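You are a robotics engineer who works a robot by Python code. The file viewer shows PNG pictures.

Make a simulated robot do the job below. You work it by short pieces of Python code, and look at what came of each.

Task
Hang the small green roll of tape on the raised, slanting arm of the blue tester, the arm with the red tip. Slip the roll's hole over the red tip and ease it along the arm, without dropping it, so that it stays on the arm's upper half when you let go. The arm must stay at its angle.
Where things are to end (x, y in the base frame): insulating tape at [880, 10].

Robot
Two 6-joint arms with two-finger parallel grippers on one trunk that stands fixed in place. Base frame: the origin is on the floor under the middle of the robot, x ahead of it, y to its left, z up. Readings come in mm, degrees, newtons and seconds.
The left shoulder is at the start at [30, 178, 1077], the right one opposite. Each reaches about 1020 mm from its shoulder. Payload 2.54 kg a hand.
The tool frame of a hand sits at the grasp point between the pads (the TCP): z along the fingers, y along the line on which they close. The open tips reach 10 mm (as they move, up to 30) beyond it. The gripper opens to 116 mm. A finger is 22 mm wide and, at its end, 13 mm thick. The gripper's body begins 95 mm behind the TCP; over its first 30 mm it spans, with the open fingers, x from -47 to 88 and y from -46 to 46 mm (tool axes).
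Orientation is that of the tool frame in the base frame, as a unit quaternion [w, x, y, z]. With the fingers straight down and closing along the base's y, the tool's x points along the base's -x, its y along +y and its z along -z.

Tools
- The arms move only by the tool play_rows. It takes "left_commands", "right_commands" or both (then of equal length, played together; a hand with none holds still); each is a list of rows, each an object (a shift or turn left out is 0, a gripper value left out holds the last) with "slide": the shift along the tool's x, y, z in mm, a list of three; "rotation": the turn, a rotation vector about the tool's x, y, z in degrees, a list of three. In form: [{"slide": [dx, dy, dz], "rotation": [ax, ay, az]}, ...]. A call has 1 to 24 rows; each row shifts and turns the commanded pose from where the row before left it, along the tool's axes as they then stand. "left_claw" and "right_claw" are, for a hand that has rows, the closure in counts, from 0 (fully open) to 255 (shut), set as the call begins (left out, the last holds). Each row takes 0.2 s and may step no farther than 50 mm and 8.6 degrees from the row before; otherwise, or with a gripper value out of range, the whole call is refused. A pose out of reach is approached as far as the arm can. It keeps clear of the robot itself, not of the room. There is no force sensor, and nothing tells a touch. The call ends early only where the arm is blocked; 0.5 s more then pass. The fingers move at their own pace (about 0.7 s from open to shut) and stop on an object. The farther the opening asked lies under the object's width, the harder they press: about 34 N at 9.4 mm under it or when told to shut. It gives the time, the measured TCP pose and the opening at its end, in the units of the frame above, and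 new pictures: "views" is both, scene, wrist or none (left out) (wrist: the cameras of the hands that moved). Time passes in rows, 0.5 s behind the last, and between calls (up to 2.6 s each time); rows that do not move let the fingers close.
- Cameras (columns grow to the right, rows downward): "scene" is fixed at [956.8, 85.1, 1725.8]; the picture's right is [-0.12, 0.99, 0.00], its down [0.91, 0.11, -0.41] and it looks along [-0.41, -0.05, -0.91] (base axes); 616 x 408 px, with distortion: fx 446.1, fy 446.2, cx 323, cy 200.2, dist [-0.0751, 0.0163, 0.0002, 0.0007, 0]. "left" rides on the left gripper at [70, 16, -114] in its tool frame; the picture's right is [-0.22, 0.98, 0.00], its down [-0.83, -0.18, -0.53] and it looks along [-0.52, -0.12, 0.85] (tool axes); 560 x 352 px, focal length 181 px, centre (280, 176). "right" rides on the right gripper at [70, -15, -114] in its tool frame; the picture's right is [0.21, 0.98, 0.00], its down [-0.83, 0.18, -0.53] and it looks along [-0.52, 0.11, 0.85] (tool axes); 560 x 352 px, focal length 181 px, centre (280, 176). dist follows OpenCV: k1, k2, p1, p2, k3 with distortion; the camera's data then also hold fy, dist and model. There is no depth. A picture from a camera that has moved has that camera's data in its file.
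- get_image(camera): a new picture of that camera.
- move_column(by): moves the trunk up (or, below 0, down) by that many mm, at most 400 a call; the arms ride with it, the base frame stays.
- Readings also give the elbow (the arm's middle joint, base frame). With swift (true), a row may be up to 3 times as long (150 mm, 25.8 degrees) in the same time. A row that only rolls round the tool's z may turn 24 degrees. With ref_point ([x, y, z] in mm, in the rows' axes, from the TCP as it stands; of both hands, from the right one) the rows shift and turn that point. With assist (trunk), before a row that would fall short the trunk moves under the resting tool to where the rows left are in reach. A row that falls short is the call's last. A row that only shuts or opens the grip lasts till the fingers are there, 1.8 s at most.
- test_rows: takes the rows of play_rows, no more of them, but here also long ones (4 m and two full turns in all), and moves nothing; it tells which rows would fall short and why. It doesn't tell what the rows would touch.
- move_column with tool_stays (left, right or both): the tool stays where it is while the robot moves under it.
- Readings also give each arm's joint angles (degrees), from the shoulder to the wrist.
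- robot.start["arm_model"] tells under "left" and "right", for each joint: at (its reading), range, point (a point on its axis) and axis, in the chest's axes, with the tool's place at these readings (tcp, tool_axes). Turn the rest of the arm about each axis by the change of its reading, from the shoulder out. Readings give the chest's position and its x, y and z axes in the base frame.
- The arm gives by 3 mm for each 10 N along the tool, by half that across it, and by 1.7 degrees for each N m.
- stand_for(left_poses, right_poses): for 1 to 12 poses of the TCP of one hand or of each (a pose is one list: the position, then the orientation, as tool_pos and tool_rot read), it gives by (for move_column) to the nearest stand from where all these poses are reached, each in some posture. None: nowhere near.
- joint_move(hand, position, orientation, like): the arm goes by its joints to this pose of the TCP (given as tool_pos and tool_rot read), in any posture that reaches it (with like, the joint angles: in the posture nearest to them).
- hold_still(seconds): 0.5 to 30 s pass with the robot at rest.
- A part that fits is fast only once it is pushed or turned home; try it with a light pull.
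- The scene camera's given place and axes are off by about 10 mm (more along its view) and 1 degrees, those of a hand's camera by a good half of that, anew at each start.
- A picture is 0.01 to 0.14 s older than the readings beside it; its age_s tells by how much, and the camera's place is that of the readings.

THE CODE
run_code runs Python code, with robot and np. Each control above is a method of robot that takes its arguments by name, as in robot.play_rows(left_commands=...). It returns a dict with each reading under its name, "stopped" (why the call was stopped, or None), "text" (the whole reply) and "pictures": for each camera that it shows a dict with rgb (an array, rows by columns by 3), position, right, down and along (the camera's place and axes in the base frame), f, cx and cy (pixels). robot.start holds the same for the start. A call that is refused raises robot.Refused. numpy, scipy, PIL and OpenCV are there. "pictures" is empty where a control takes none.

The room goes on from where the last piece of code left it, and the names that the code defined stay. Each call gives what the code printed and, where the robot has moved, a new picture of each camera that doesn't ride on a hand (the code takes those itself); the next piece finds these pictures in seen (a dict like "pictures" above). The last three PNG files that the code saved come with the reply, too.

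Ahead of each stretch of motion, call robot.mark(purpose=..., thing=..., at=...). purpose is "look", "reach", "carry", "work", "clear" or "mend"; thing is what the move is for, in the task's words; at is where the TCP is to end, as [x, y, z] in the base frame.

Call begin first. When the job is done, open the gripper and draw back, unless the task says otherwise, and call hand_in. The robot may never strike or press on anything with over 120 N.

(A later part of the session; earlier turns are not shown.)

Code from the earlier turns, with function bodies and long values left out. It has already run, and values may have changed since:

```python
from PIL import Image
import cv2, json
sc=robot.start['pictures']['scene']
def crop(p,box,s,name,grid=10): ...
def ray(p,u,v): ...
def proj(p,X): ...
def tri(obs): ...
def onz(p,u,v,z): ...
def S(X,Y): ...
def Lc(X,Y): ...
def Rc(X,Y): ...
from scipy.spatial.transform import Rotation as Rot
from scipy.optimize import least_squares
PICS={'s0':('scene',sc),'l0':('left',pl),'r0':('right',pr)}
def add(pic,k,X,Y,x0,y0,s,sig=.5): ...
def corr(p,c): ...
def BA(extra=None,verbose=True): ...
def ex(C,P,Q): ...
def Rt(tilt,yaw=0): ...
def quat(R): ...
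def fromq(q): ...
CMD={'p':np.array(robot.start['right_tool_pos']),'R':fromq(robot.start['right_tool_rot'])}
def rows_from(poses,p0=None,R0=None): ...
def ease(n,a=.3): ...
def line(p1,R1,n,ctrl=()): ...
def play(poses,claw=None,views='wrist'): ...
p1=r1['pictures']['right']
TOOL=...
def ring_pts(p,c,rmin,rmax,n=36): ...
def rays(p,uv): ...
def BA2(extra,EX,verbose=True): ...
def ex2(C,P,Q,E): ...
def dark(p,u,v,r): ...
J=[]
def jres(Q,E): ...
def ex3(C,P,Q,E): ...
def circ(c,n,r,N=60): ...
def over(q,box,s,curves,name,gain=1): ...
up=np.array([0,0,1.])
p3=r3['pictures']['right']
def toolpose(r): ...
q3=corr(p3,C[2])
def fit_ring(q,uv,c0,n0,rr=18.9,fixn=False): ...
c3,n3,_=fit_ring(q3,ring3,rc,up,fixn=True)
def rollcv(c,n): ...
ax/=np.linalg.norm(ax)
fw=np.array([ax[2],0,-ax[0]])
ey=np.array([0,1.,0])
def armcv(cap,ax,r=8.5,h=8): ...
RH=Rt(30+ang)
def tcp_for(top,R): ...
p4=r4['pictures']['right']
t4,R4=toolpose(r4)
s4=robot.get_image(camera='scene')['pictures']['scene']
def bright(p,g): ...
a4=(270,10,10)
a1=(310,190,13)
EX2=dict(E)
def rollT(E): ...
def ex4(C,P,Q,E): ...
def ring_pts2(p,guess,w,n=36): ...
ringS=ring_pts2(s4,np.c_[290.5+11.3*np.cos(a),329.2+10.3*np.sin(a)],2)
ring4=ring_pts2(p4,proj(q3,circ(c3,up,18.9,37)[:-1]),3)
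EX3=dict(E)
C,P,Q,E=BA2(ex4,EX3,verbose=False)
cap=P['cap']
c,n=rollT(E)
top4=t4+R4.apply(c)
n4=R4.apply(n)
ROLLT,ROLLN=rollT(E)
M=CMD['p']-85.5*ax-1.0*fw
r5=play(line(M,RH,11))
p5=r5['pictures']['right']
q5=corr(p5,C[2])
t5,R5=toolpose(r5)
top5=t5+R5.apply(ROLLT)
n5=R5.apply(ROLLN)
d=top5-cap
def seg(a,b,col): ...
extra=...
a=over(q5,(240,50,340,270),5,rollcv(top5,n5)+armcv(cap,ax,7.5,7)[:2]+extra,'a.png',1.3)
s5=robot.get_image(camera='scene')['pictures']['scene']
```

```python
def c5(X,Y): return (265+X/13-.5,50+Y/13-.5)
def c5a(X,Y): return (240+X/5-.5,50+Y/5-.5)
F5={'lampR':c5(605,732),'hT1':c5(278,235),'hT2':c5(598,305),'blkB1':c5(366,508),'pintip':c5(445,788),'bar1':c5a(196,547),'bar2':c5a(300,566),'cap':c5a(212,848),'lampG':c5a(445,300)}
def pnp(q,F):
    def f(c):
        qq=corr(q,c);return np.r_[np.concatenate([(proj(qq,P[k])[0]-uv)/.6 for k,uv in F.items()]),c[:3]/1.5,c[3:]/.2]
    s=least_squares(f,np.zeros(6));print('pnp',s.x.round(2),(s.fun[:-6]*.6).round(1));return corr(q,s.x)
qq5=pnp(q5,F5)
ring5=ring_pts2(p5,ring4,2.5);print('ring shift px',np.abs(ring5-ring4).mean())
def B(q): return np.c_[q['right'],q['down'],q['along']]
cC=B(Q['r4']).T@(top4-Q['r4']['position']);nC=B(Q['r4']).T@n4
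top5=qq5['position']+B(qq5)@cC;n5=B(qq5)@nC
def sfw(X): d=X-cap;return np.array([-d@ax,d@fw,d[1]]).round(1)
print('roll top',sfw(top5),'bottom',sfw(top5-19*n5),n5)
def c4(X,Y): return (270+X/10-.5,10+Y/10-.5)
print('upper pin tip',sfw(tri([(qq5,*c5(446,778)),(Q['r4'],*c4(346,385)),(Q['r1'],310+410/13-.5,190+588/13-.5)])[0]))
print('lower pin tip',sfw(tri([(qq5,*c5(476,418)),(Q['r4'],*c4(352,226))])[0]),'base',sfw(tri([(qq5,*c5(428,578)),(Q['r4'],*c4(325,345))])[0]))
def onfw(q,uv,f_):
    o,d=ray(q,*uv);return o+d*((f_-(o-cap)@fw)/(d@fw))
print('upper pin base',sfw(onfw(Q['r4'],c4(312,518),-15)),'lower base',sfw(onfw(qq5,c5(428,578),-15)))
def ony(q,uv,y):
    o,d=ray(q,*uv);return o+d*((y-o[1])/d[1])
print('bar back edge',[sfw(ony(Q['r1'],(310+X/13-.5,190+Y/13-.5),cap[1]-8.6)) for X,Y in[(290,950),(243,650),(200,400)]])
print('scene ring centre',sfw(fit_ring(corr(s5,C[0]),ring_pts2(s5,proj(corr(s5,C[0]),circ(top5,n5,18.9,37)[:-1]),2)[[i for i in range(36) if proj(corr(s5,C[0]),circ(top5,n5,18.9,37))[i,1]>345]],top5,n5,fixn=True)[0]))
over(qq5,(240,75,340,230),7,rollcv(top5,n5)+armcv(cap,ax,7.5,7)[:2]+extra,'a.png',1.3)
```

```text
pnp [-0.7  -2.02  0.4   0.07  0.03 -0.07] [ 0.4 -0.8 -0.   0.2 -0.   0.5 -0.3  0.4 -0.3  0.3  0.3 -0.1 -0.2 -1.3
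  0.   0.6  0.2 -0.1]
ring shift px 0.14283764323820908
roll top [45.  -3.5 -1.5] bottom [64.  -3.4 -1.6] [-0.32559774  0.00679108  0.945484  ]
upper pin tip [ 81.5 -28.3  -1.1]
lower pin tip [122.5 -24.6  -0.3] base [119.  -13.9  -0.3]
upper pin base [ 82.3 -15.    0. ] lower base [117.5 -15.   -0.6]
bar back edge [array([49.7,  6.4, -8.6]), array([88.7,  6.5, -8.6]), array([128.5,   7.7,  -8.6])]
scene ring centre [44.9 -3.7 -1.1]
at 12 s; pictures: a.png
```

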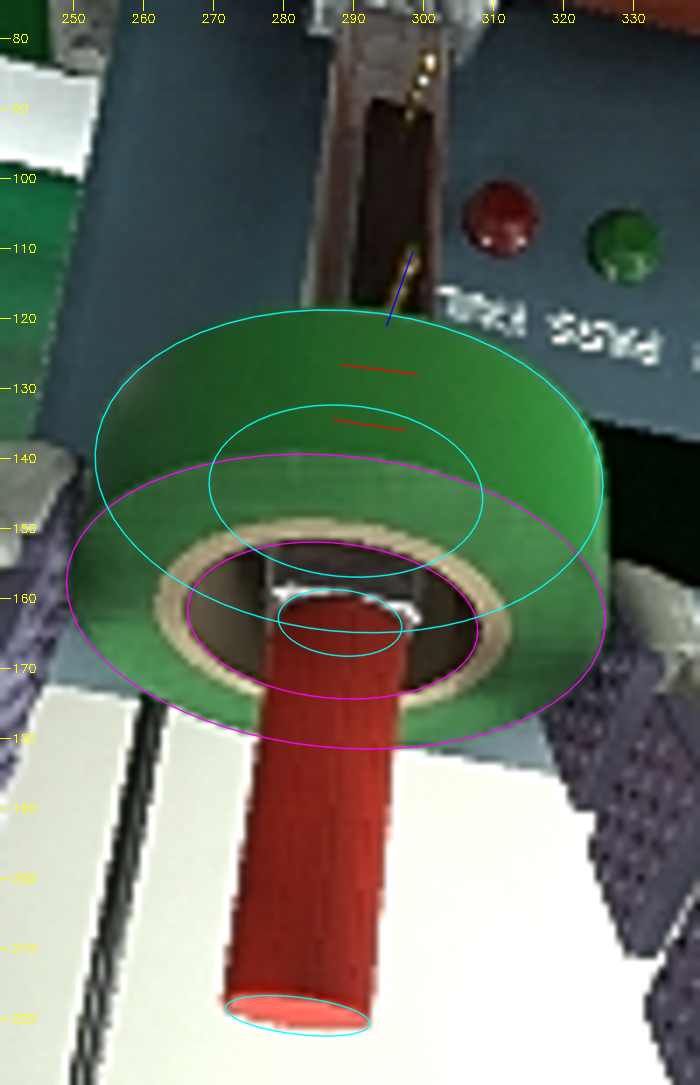

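```python
F=CMD['p']-15.6*ax-0.8*fw+0.8*ey
robot.mark(purpose='carry',thing='green roll of tape',at=F.round().tolist())
r6=play(line(F,RH,4))
p6=r6['pictures']['right'];q6=corr(p6,C[2])
print('ring shift px',np.abs(ring_pts2(p6,ring4,2.5)-ring4).mean(0))
top6=q6['position']+B(q6)@cC;n6=B(q6)@nC;print(sfw(top6-19*n6))
over(q6,(240,60,340,260),6,rollcv(top6,n6)+armcv(cap,ax,7.5,7)[:2]+extra+[seg(P['hT1'],P['hT2'],(255,0,0))],'a.png',1.3)
```

```text
stopped None t 13.4 pos [879.3, 6.6, 904.8] cmd [881.6   8.1 903.2] rot err [0.05 0.07 0.1 ] open 61.2 joints [-15.6, 61.8, 0.0, 122.4, -17.1, 43.5, 23.1] chest [3.2, 0.3, 1077.0]
ring shift px [0.18969669 0.28376417]
[78.3 -5.3 -0.5]
at 13 s; pictures: scene, a.png
```

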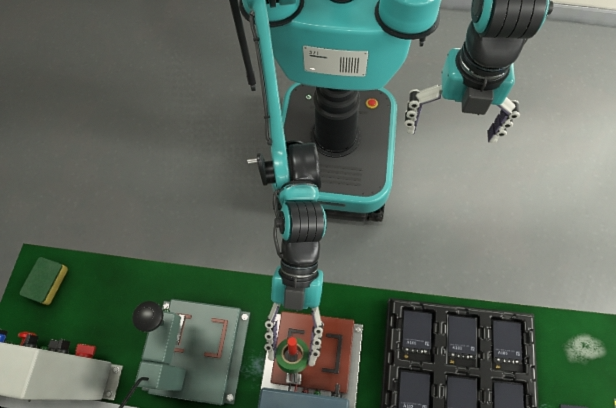

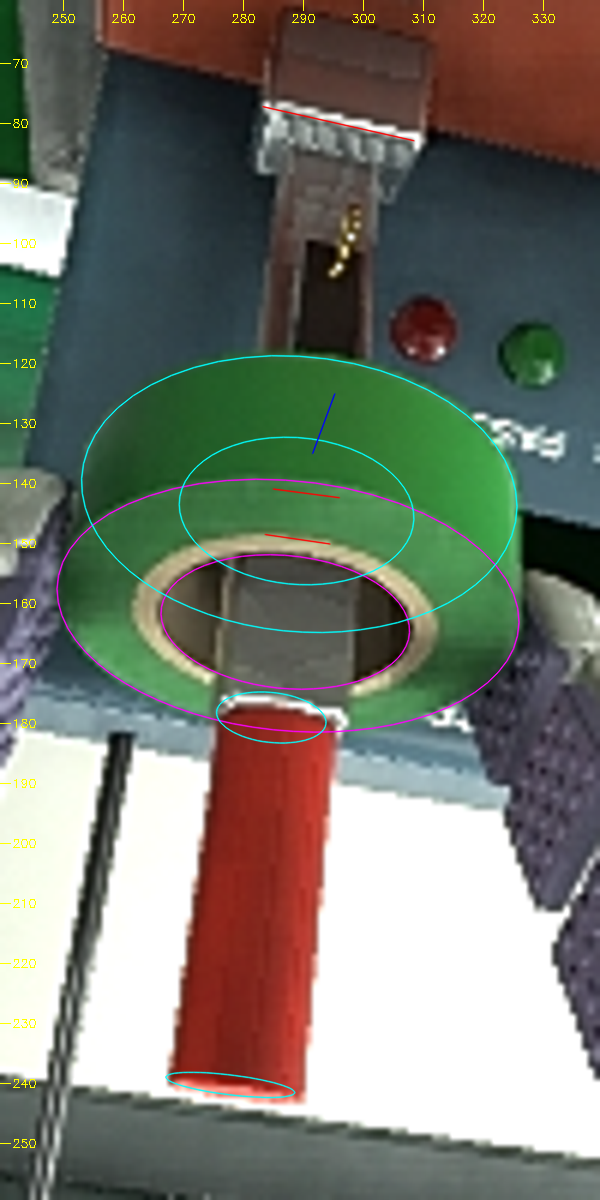

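```python
zh=RH.apply([0,0,1])
OUT=F-130*zh
robot.mark(purpose='clear',thing='green roll of tape',at=OUT.round().tolist())
r7=play([(F,RH)],claw=60)
p7=r7['pictures']['right'];q7=corr(p7,C[2])
over(q7,(210,60,370,260),6,armcv(cap,ax,7.5,7)[:2]+extra+[seg(P['hT1'],P['hT2'],(255,0,0))],'a.png',1.3)
s7=robot.get_image(camera='scene')['pictures']['scene']
over(corr(s7,C[0]),(255,310,330,400),11,armcv(cap,ax,7.5,7)[:1],'b.png')
```

```text
stopped None t 14.0 pos [879.3, 6.4, 904.7] cmd [881.6   8.1 903.2] rot err [0.2  0.22 0.16] open 88.8 joints [-15.6, 61.8, 0.0, 122.3, -17.1, 43.5, 23.1] chest [3.2, 0.3, 1077.0]
at 14 s; pictures: scene, a.png, b.png
```

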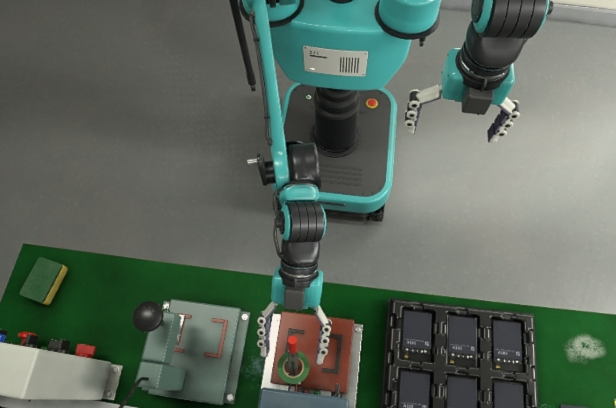

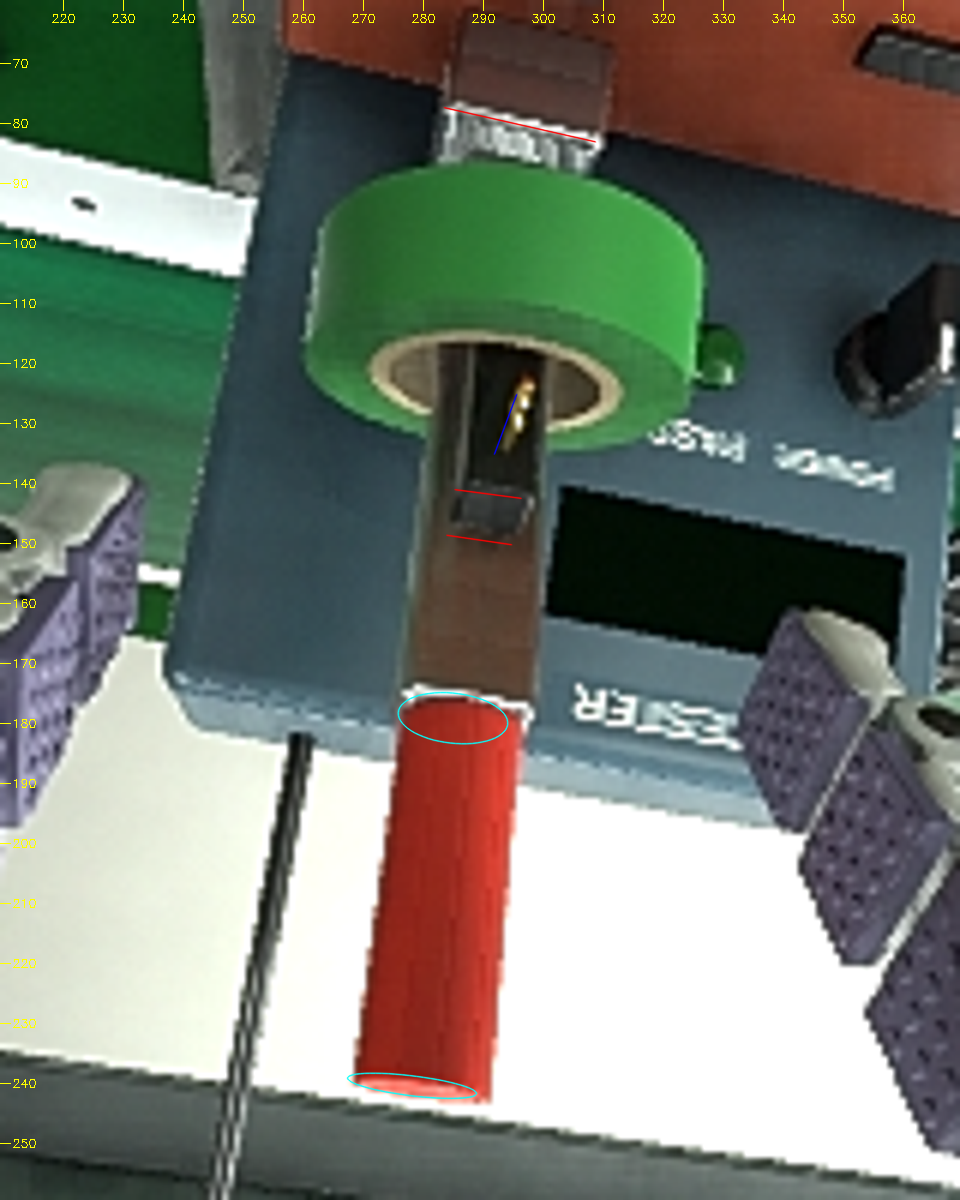

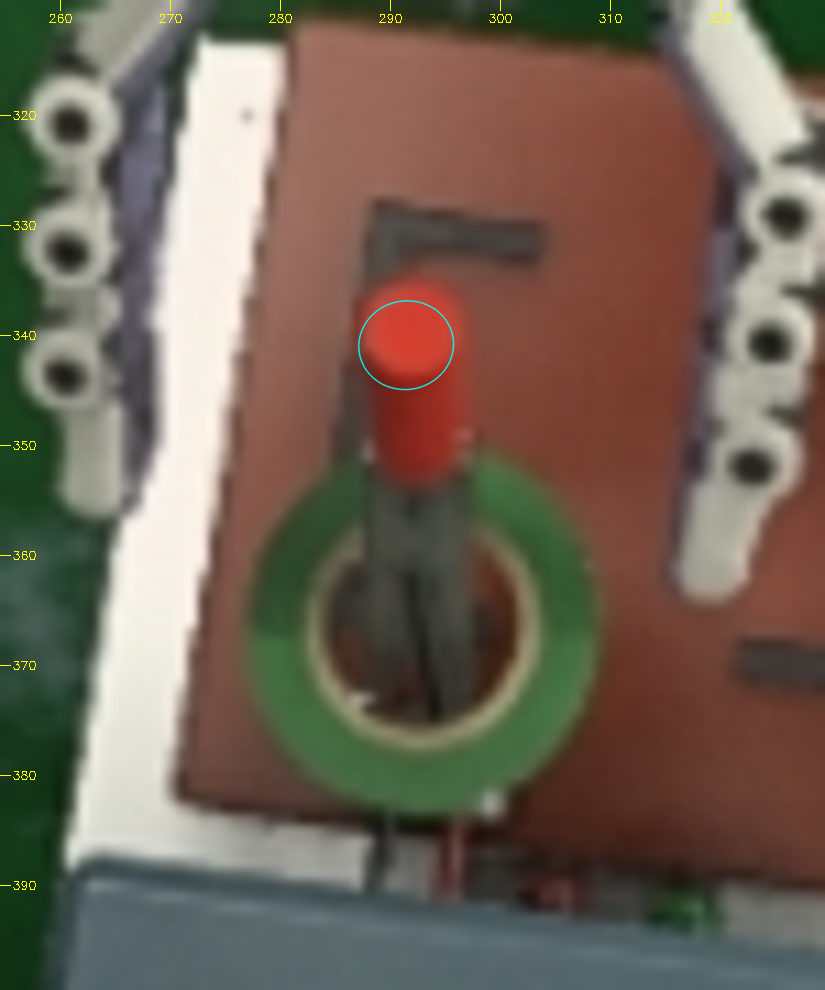

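```python
g=robot.get_image(camera='right');p8=g['pictures']['right'];q8=corr(p8,C[2]);print(g.get('time'),p7['age_s'],p8['age_s'])
s8=robot.get_image(camera='scene')['pictures']['scene'];l8=robot.get_image(camera='left')['pictures']['left']
a=crop(bright(p8,.7),(250,60,340,190),8,'a.png');b=crop(bright(p7,.7),(250,60,340,190),8,'a.png')
Image.fromarray(np.hstack([b,a])).save('a.png')
a=crop(s8,(270,328,315,390),14,'b.png');b=crop(sc,(270,328,315,390),14,'b.png')
Image.fromarray(np.hstack([b,a])).save('b.png')
crop(bright(l8,.7),(195,200,275,280),12,'c.png')
```

```text
None 0.05 0.05
at 14 s; pictures: a.png, b.png, c.png
```

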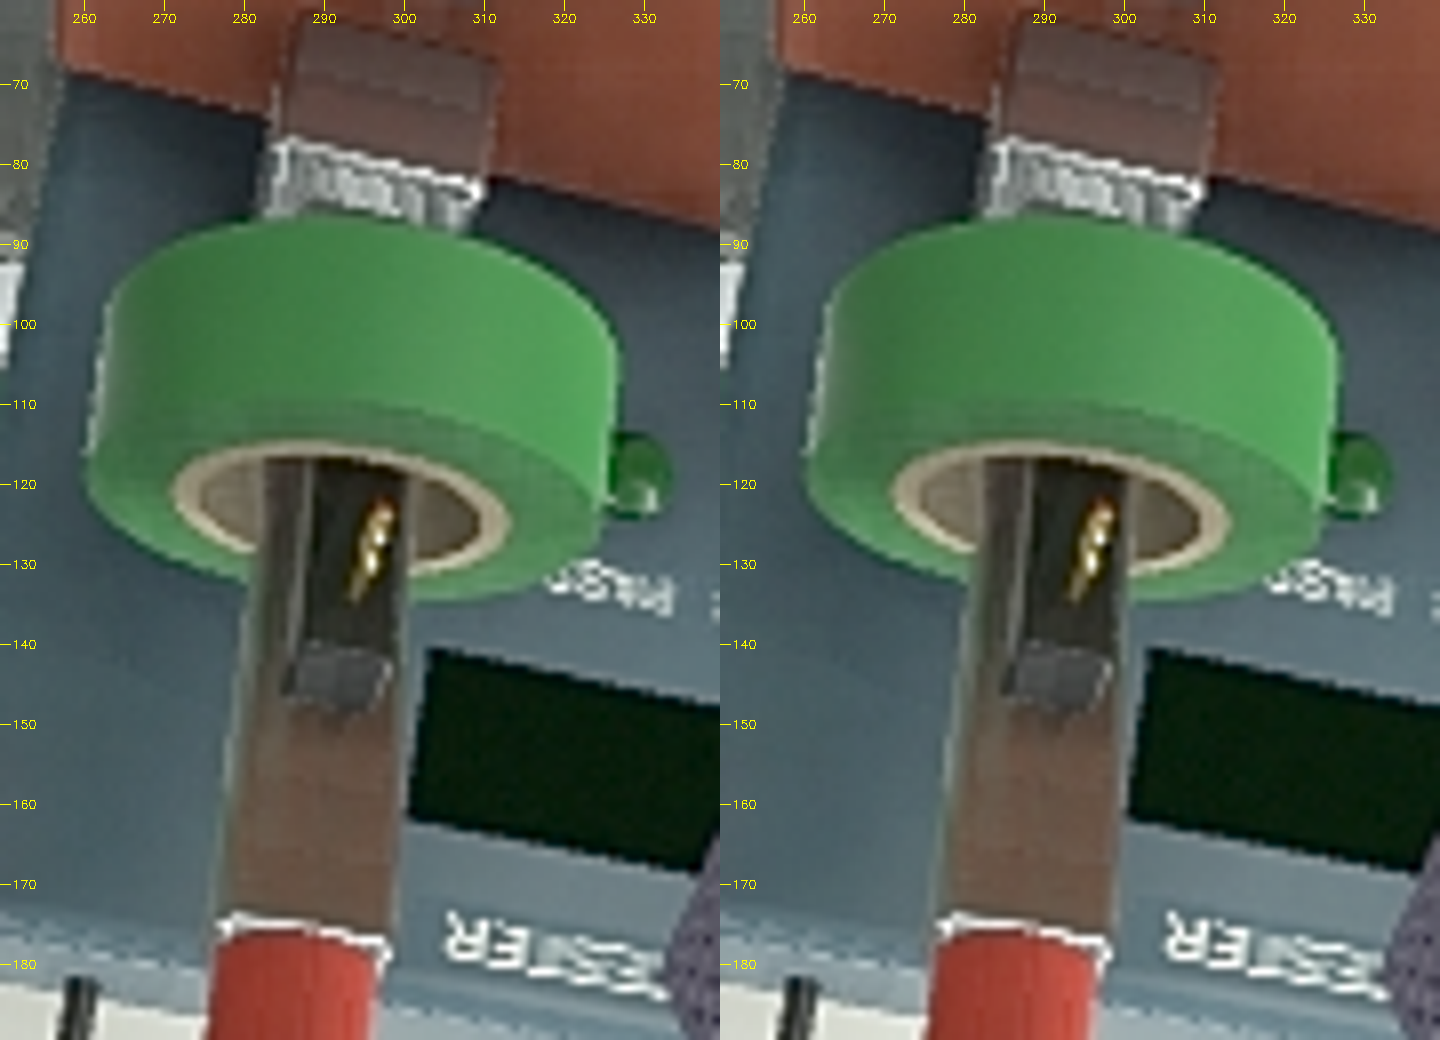

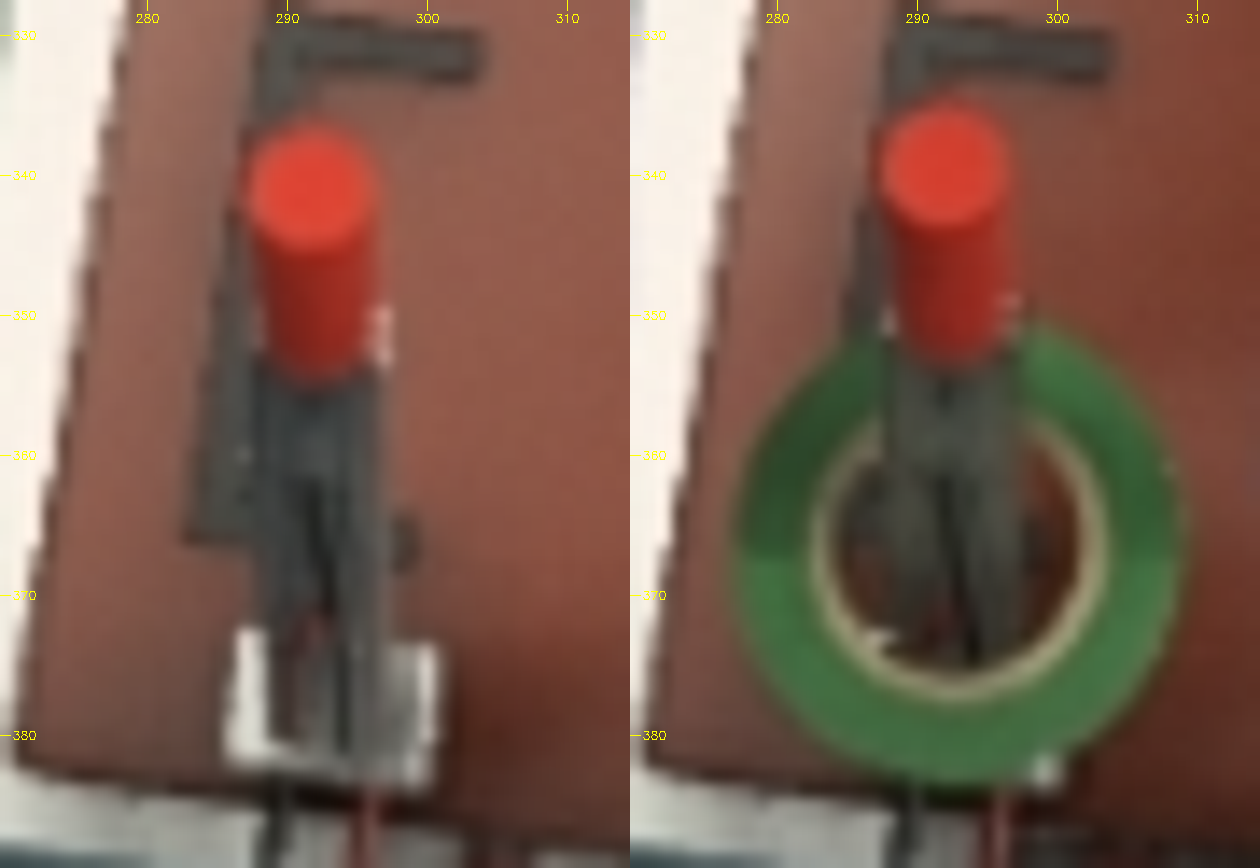

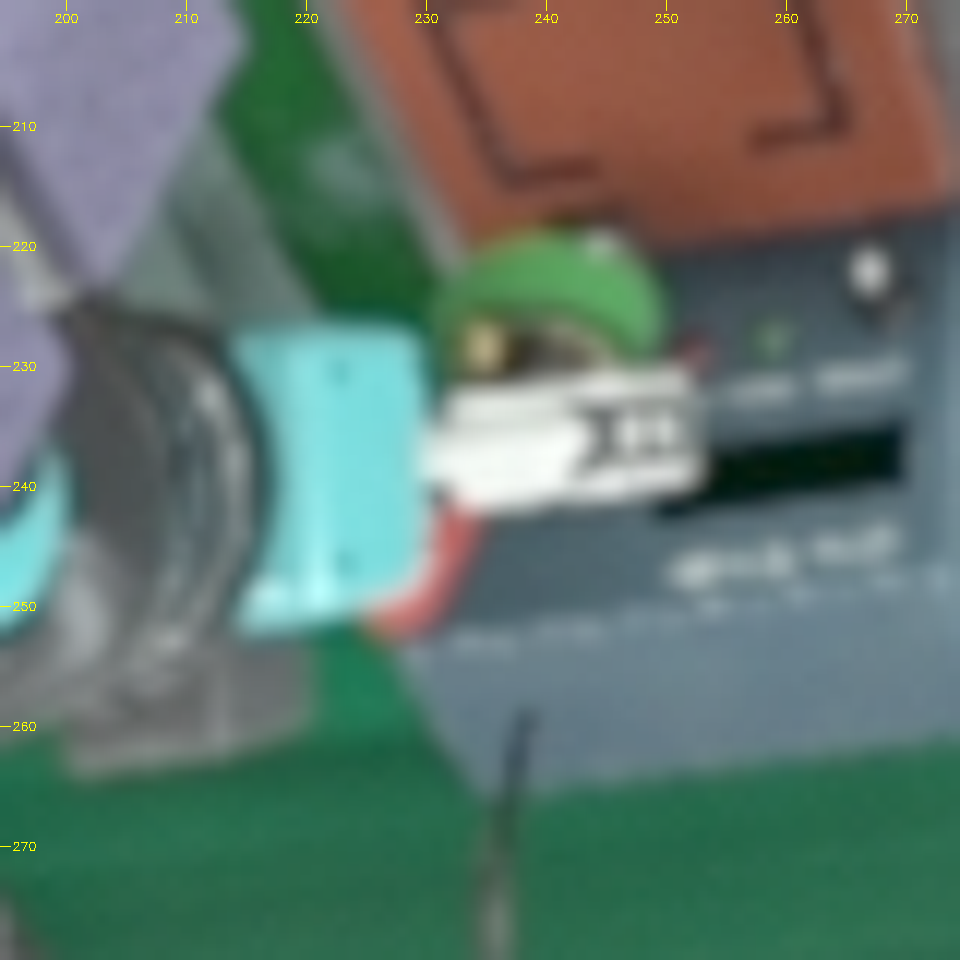

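```python
def c8(X,Y): return (250+X/8-.5,60+Y/8-.5)
qq8=pnp(q8,{'hT1':c8(272,140),'hT2':c8(485,182),'lampG':c8(628,474),'lampR':(310,114.5)}) if False else q8
def a6(X,Y): return (240+X/6-.5,60+Y/6-.5)
qq6=pnp(q6,{'hT1':a6(266,105),'hT2':a6(420,138),'lampG':a6(533,353),'lampR':a6(423,328),'cap':a6(236,1093),'bar1':a6(222,697),'bar2':a6(346,718)})
print('roll bottom before release',sfw(qq6['position']+B(qq6)@(cC-19*nC)))
qq8=dict(qq6);qq8['rgb']=p8['rgb'];qs8=corr(s8,C[0])
mid8=np.array([c8(X,Y) for X,Y in[(186,490),(200,470),(240,453),(300,446),(360,450),(420,463),(470,488),(496,522),(478,550),(430,567),(235,540),(200,518)]])
a=np.linspace(0,2*np.pi,36,endpoint=False)
g8=np.c_[292.5+10*np.cos(a),366.7+10*np.sin(a)];g8=g8[(g8[:,1]>359.5)]
midS=ring_pts2(s8,g8,1.5)
outS=np.array([(270+(X-630)/14-.5,328+Y/14-.5) for X,Y in[(731,555),(760,440),(830,350),(1060,335),(1150,420),(1187,540),(1150,680),(950,785),(790,715)]])
out8=np.array([c8(X,Y) for X,Y in[(86,470),(110,520),(180,560),(440,601),(540,585),(598,540)]])
def fit8(x,res=False):
    c=x[:3];n=np.array([x[3],x[4],1]);n/=np.linalg.norm(n);r=[]
    for q,uv,rad,sg in((qq8,mid8,18.9,.7),(qs8,midS,18.9,.4),(qq8,out8,31.2,.7),(qs8,outS,31.2,.6)):
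        cu=proj(q,circ(c,n,rad,400));r.append(np.sqrt(((uv[:,None]-cu)**2).sum(2).min(1)+1e-4)/sg)
    return (c,n) if res else np.concatenate(r)
s=least_squares(fit8,np.r_[cap-100*ax,0,0],diff_step=None,x_scale=[1,1,1,.03,.03]);top8,n8=fit8(s.x,True)
print(s.cost,top8,n8,'top',sfw(top8),'centre',sfw(top8-9.5*n8),'tilt vs arm',np.degrees(np.arcsin(n8@fw)),np.degrees(np.arcsin(n8[1])))
f8=np.cross(ey,n8);f8/=np.linalg.norm(f8)
for nm,X in(('near top',top8-17*f8),('near bottom',top8-17*f8-19*n8),('far top',top8+17*f8),('far bottom',top8+17*f8-19*n8)):print(nm,sfw(X))
over(qq8,(250,60,340,190),8,rollcv(top8,n8)+extra,'a.png',1.3)
over(qs8,(270,328,315,390),14,rollcv(top8,n8),'b.png',1.3)
```

```text
pnp [-0.74 -0.77  1.01 -0.05 -0.01  0.01] [ 0.1  0.2 -0.2  0.4 -0.2  0.1  0.5 -0.2  0.   0.1 -0.4  0.2  0.2 -0.7]
roll bottom before release [79.2 -4.5 -1.3]
2.5452996749613677 [912.44506386   8.51853336 845.67404764] [0.05883868 0.04331084 0.99732752] top [110.7   1.2   0.6] centre [119.5  -2.4   0.2] tilt vs arm 22.096933102950224 2.482304567963235
near top [104.3 -14.6   0.6]
near bottom [121.9 -21.7  -0.2]
far top [117.1  16.9   0.6]
far bottom [134.7   9.8  -0.2]
at 14 s; pictures: a.png, b.png
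```

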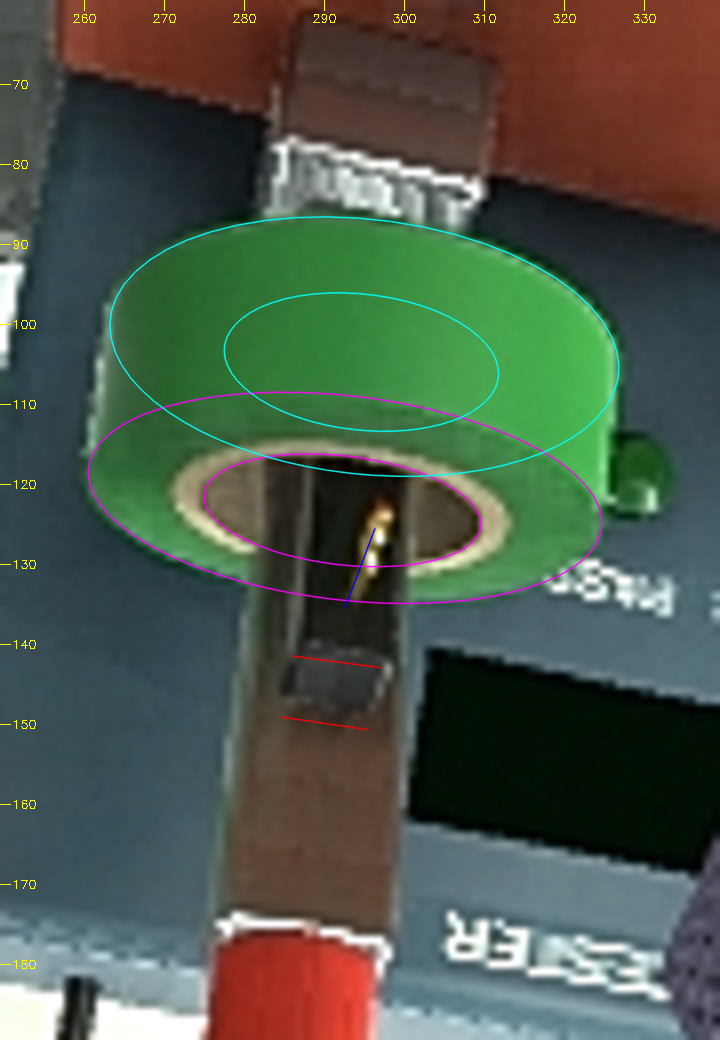

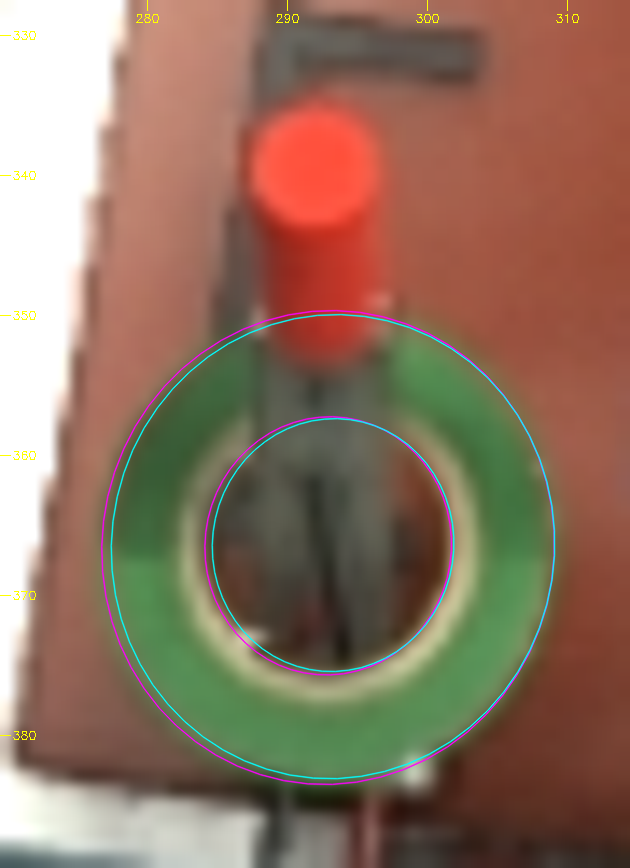

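```python
def cropL(p,box,s,g=.7):
    return crop(bright(p,g),box,s,'tmp.png',5)
a=cropL(p4,(283,58,311,104),22);b=cropL(p1,(326,236,354,282),22)
Image.fromarray(np.hstack([a,b])).save('a.png')
a=cropL(p8,(272,114,306,186),16);b=cropL(p6,(272,114,306,186),16)
Image.fromarray(np.hstack([a,b])).save('b.png')
a=cropL(p3,(330,225,385,330),10);b=cropL(p1,(312,190,352,260),15)
Image.fromarray(np.hstack([a,b])).save('c.png')
```

```text
at 14 s; pictures: b.png, tmp.png, c.png
```

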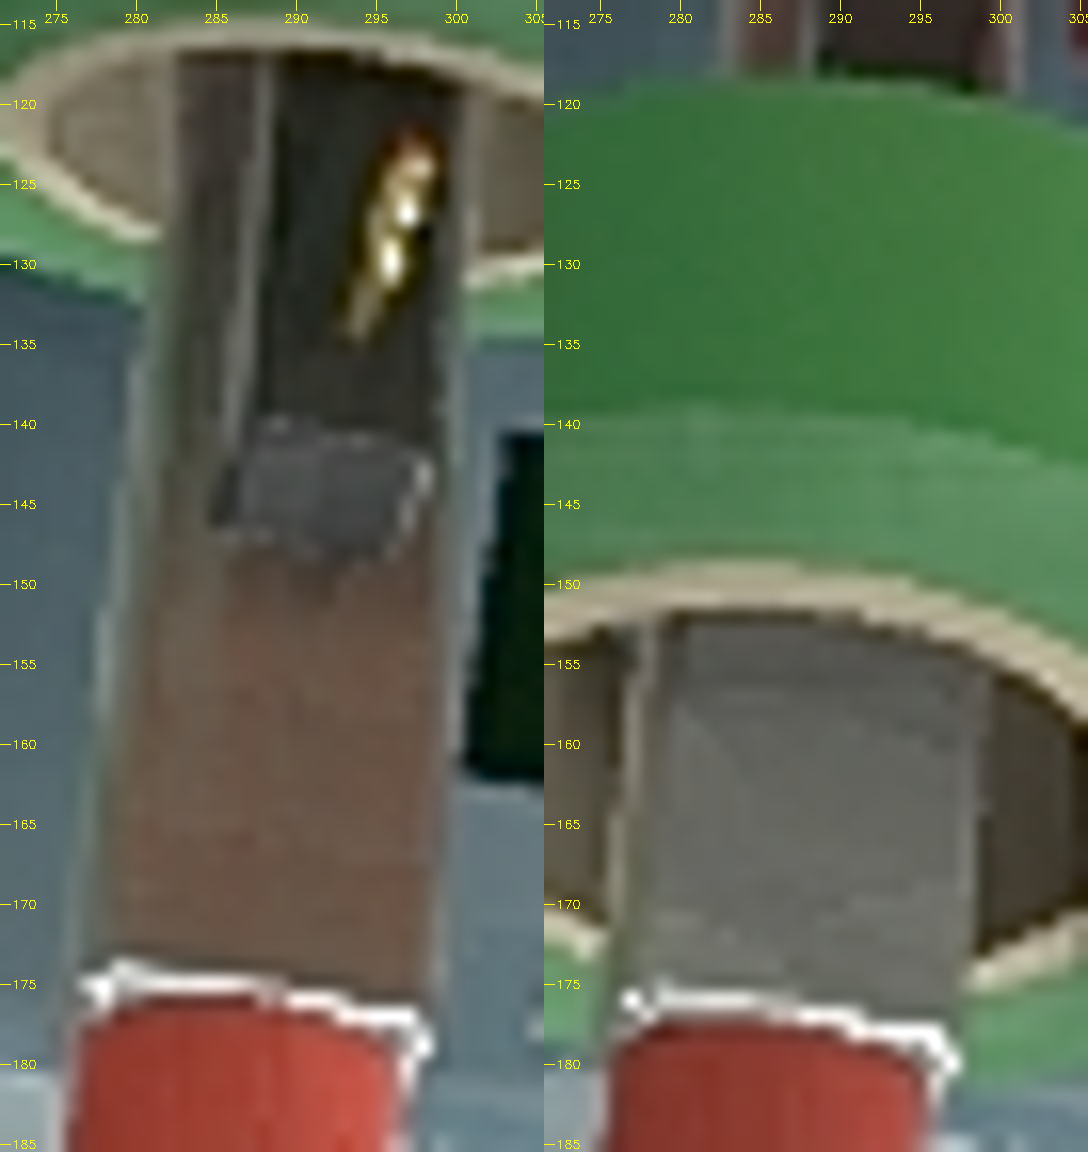

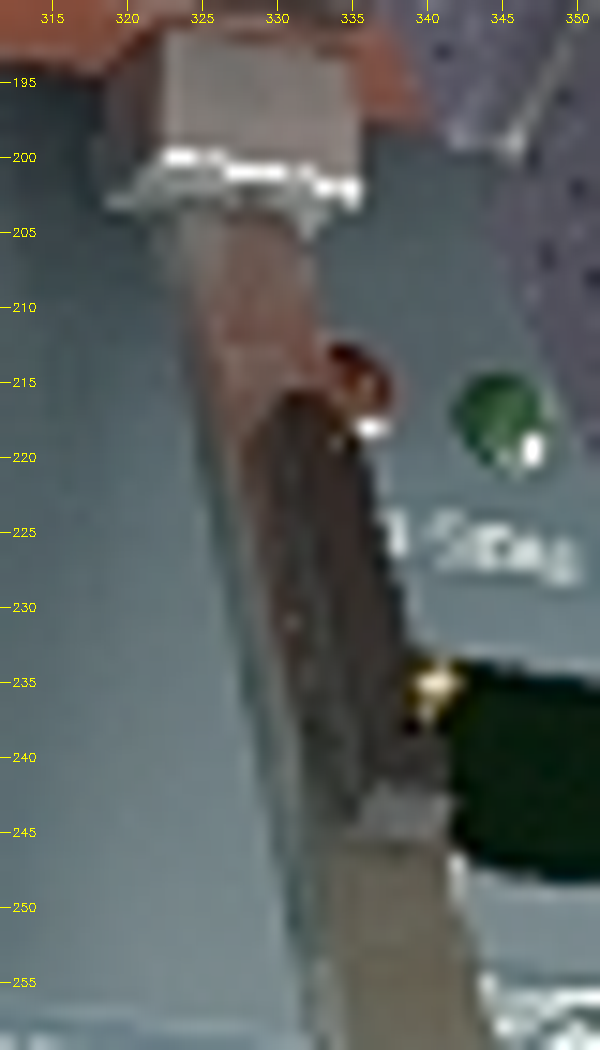

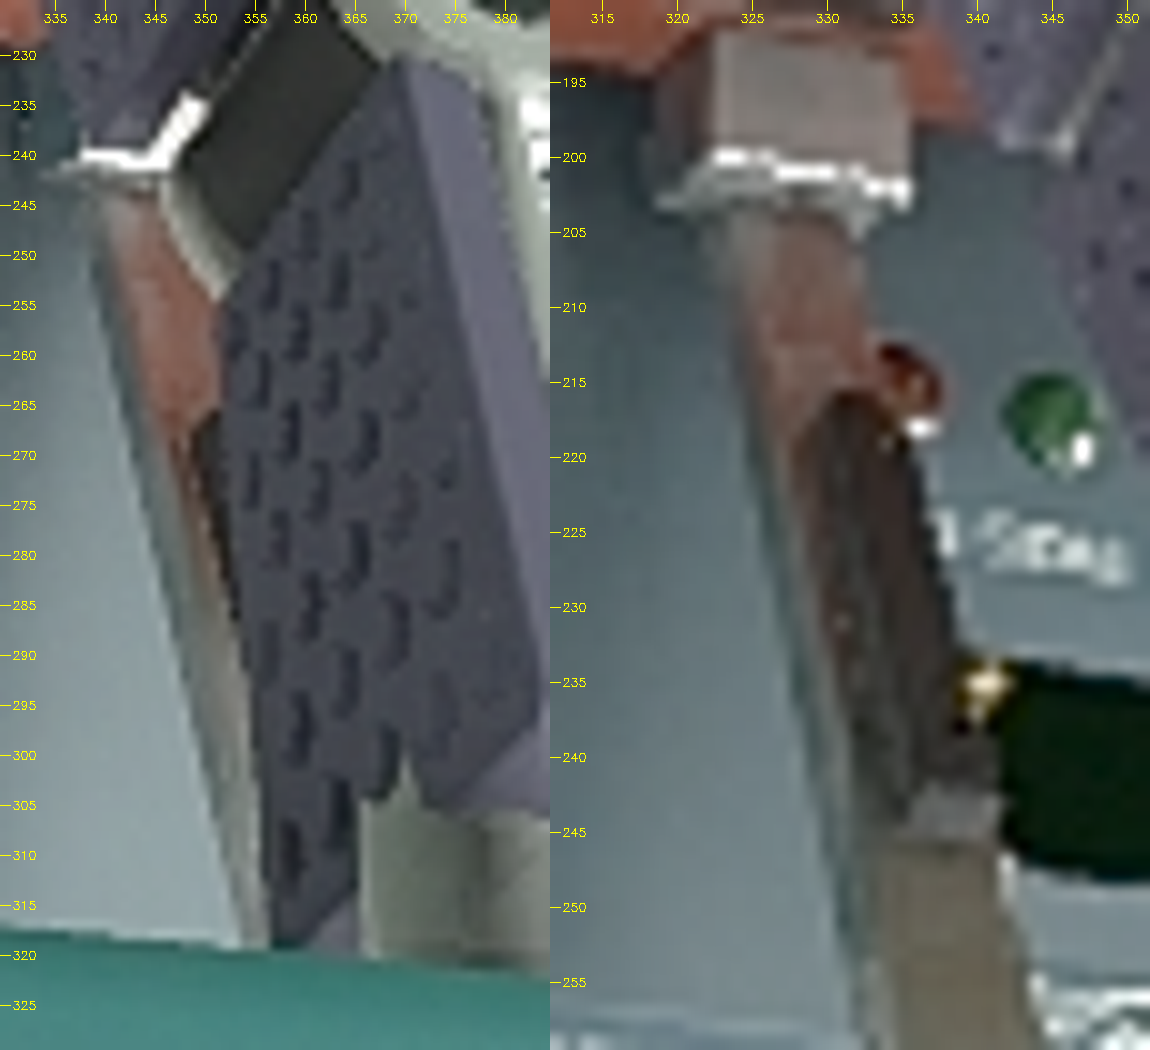

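View /workdir/runs/start0/a.png

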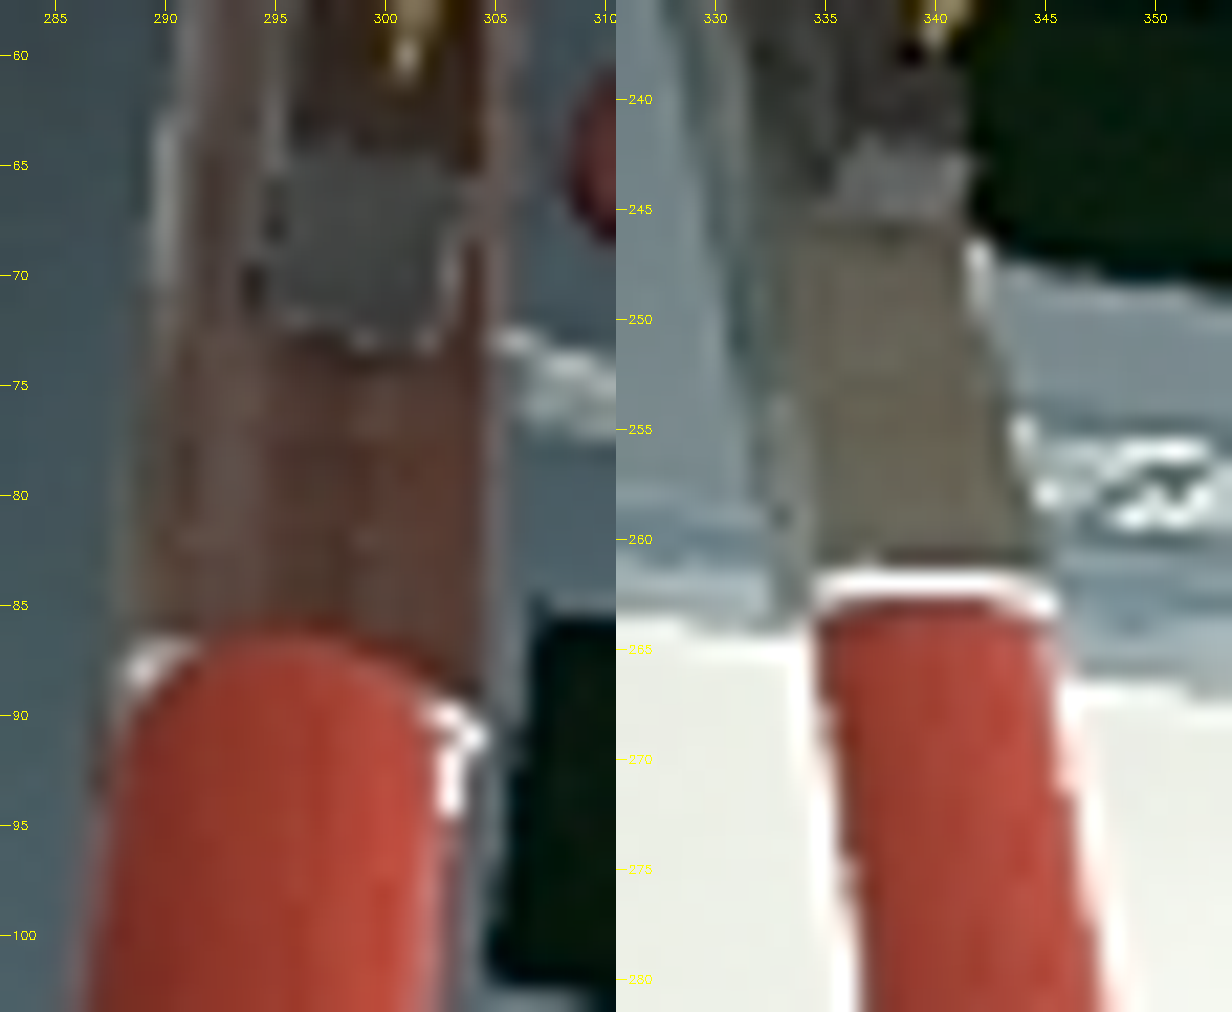

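```python
def strip(q,cap,ax,s0,s1,half=22,k=8,g=.7):
    ss=np.arange(s0,s1,1/k);ll=np.arange(-half,half,1/k)
    v=cap-70*ax-q['position'];lat=np.cross(ax,v);lat/=np.linalg.norm(lat)
    if lat[1]<0: lat=-lat
    X=cap-ss[:,None,None]*ax+ll[None,:,None]*lat
    uv=proj(q,X.reshape(-1,3)).reshape(len(ss),len(ll),2).astype(np.float32)
    im=cv2.remap(bright(q,g)['rgb'],uv[...,0],uv[...,1],cv2.INTER_CUBIC)
    for l in range(-20,21,5):
        x=int((l+half)*k);cv2.line(im,(x,0),(x,14 if l%10==0 else 7),(255,255,0),1);cv2.line(im,(x,len(ss)-1),(x,len(ss)-(14 if l%10==0 else 7)),(255,255,0),1)
    for s_ in range(0,int(s1),10):
        y=int((s_-s0)*k);cv2.line(im,(0,y),(8,y),(255,255,0),1);cv2.putText(im,str(s_),(10,y+4),0,.35,(255,255,0),1)
    return im,lat
q3=corr(p3,C[2])
VW={'r1':Q['r1'],'r3':q3,'r0':Q['r0'],'l0':Q['l0'],'r4':Q['r4'],'r5':qq5}
out=[]
for k,q in VW.items():
    im,lat=strip(q,cap,ax,-8,180,k=6);out.append(im);print(k,'lat: y',lat[1].round(3),'fw',(lat@fw).round(3))
Image.fromarray(np.hstack(out)).save('a.png')
```

```text
r1 lat: y 0.88 fw -0.474
r3 lat: y 0.858 fw -0.514
r0 lat: y 0.824 fw -0.567
l0 lat: y 0.76 fw 0.65
r4 lat: y 0.987 fw -0.16
r5 lat: y 0.986 fw -0.164
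at 14 s; pictures: a.png
```

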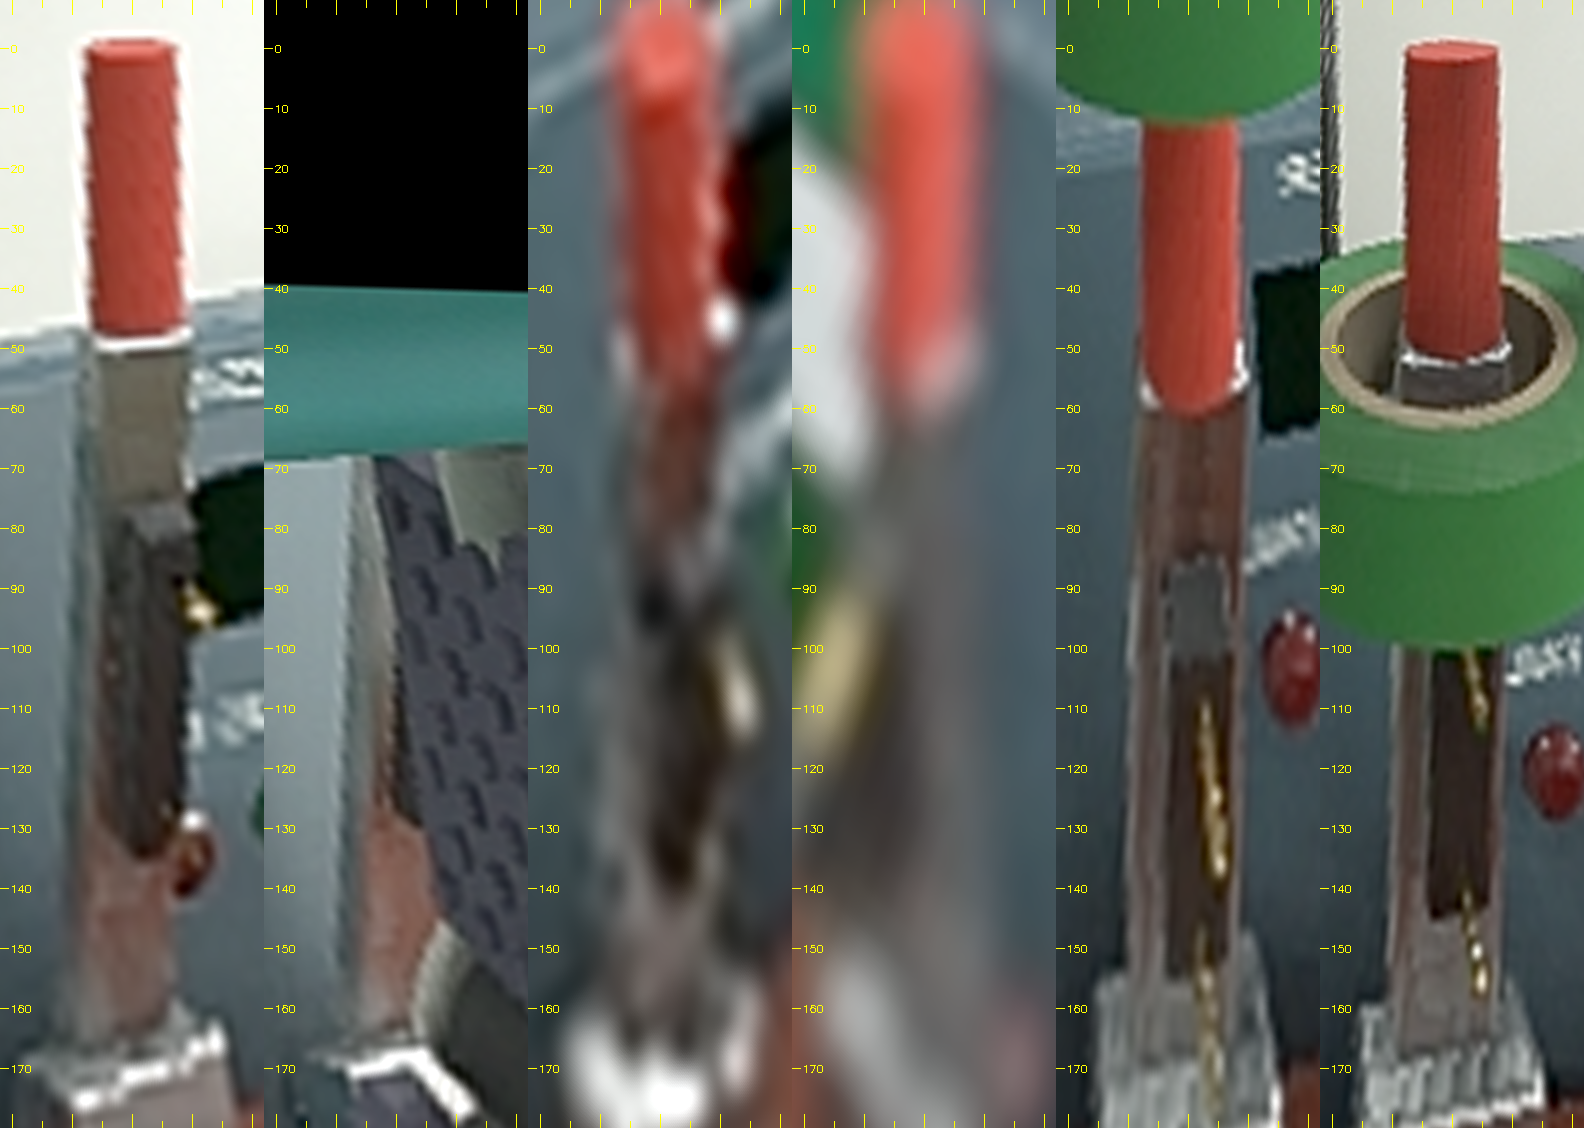

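```python
import matplotlib
```

```text
Traceback (most recent call last):
  File "code27", line 2, in <module>
    import matplotlib
ModuleNotFoundError: No module named 'matplotlib'
at 14 s; pictures: none, as the robot has not moved
```

```python
from scipy import ndimage as ni
def prof(q,s0,s1,half=16,k=10):
    ss=np.arange(s0,s1,.25);ll=np.arange(-half,half,1/k)
    v=cap-70*ax-q['position'];lat=np.cross(ax,v);lat/=np.linalg.norm(lat)
    if lat[1]<0: lat=-lat
    X=cap-ss[:,None,None]*ax+ll[None,:,None]*lat
    uv=proj(q,X.reshape(-1,3)).reshape(len(ss),len(ll),2).astype(np.float32)
    im=cv2.remap(q['rgb'].astype(np.float32),uv[...,0],uv[...,1],cv2.INTER_CUBIC)
    return ll,im.mean(0),lat
def plot(items,name):
    Hh=150;W=800;img=np.full((Hh*((len(items)+1)//2),W*2,3),255,np.uint8)
    for i,(k,q,s0,s1) in enumerate(items):
        ll,pv,lat=prof(q,s0,s1);ox=(i%2)*W;oy=(i//2)*Hh
        for l in range(-15,16):
            x=ox+int((l+16)*25);cv2.line(img,(x,oy),(x,oy+Hh-5),(170,170,170) if l%5==0 else (232,232,232),1)
            if l%5==0: cv2.putText(img,str(l),(x+2,oy+Hh-8),0,.4,(0,0,0),1)
        for c,col in enumerate(((255,0,0),(0,160,0),(0,0,255))):
            cv2.polylines(img,[np.c_[ox+(ll+16)*25,oy+Hh-10-pv[:,c]/255*(Hh-15)].astype(np.int32)],False,col,1,cv2.LINE_AA)
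        cv2.putText(img,'%s s=%d-%d fw %.2f'%(k,s0,s1,lat@fw),(ox+300,oy+14),0,.5,(0,0,0),1)
    Image.fromarray(img).save(name)
qs0=Q['s0'];VW['r6']=qq6;VW['s0']=qs0
plot([(k,VW[k],a,b) for k,a,b in[('r1',4,16),('r1',18,30),('r1',32,43),('r1',53,64),('r1',60,72),('r1',100,115),('r1',138,152),('r3',70,85),('r3',100,115),('r3',138,152),('r0',10,22),('r0',28,40),('r0',64,78),('l0',10,25)]],'a.png')
plot([(k,VW[k],a,b) for k,a,b in[('r6',4,14),('r6',32,44),('r6',54,62),('r6',125,140),('r5',4,14),('r5',20,30),('r5',110,120),('r5',147,155),('r4',15,25),('r4',35,45),('r4',64,80),('r4',135,150),('s0',20,40),('s0',75,100)]],'b.png')
```

```text
at 14 s; pictures: a.png, b.png
```

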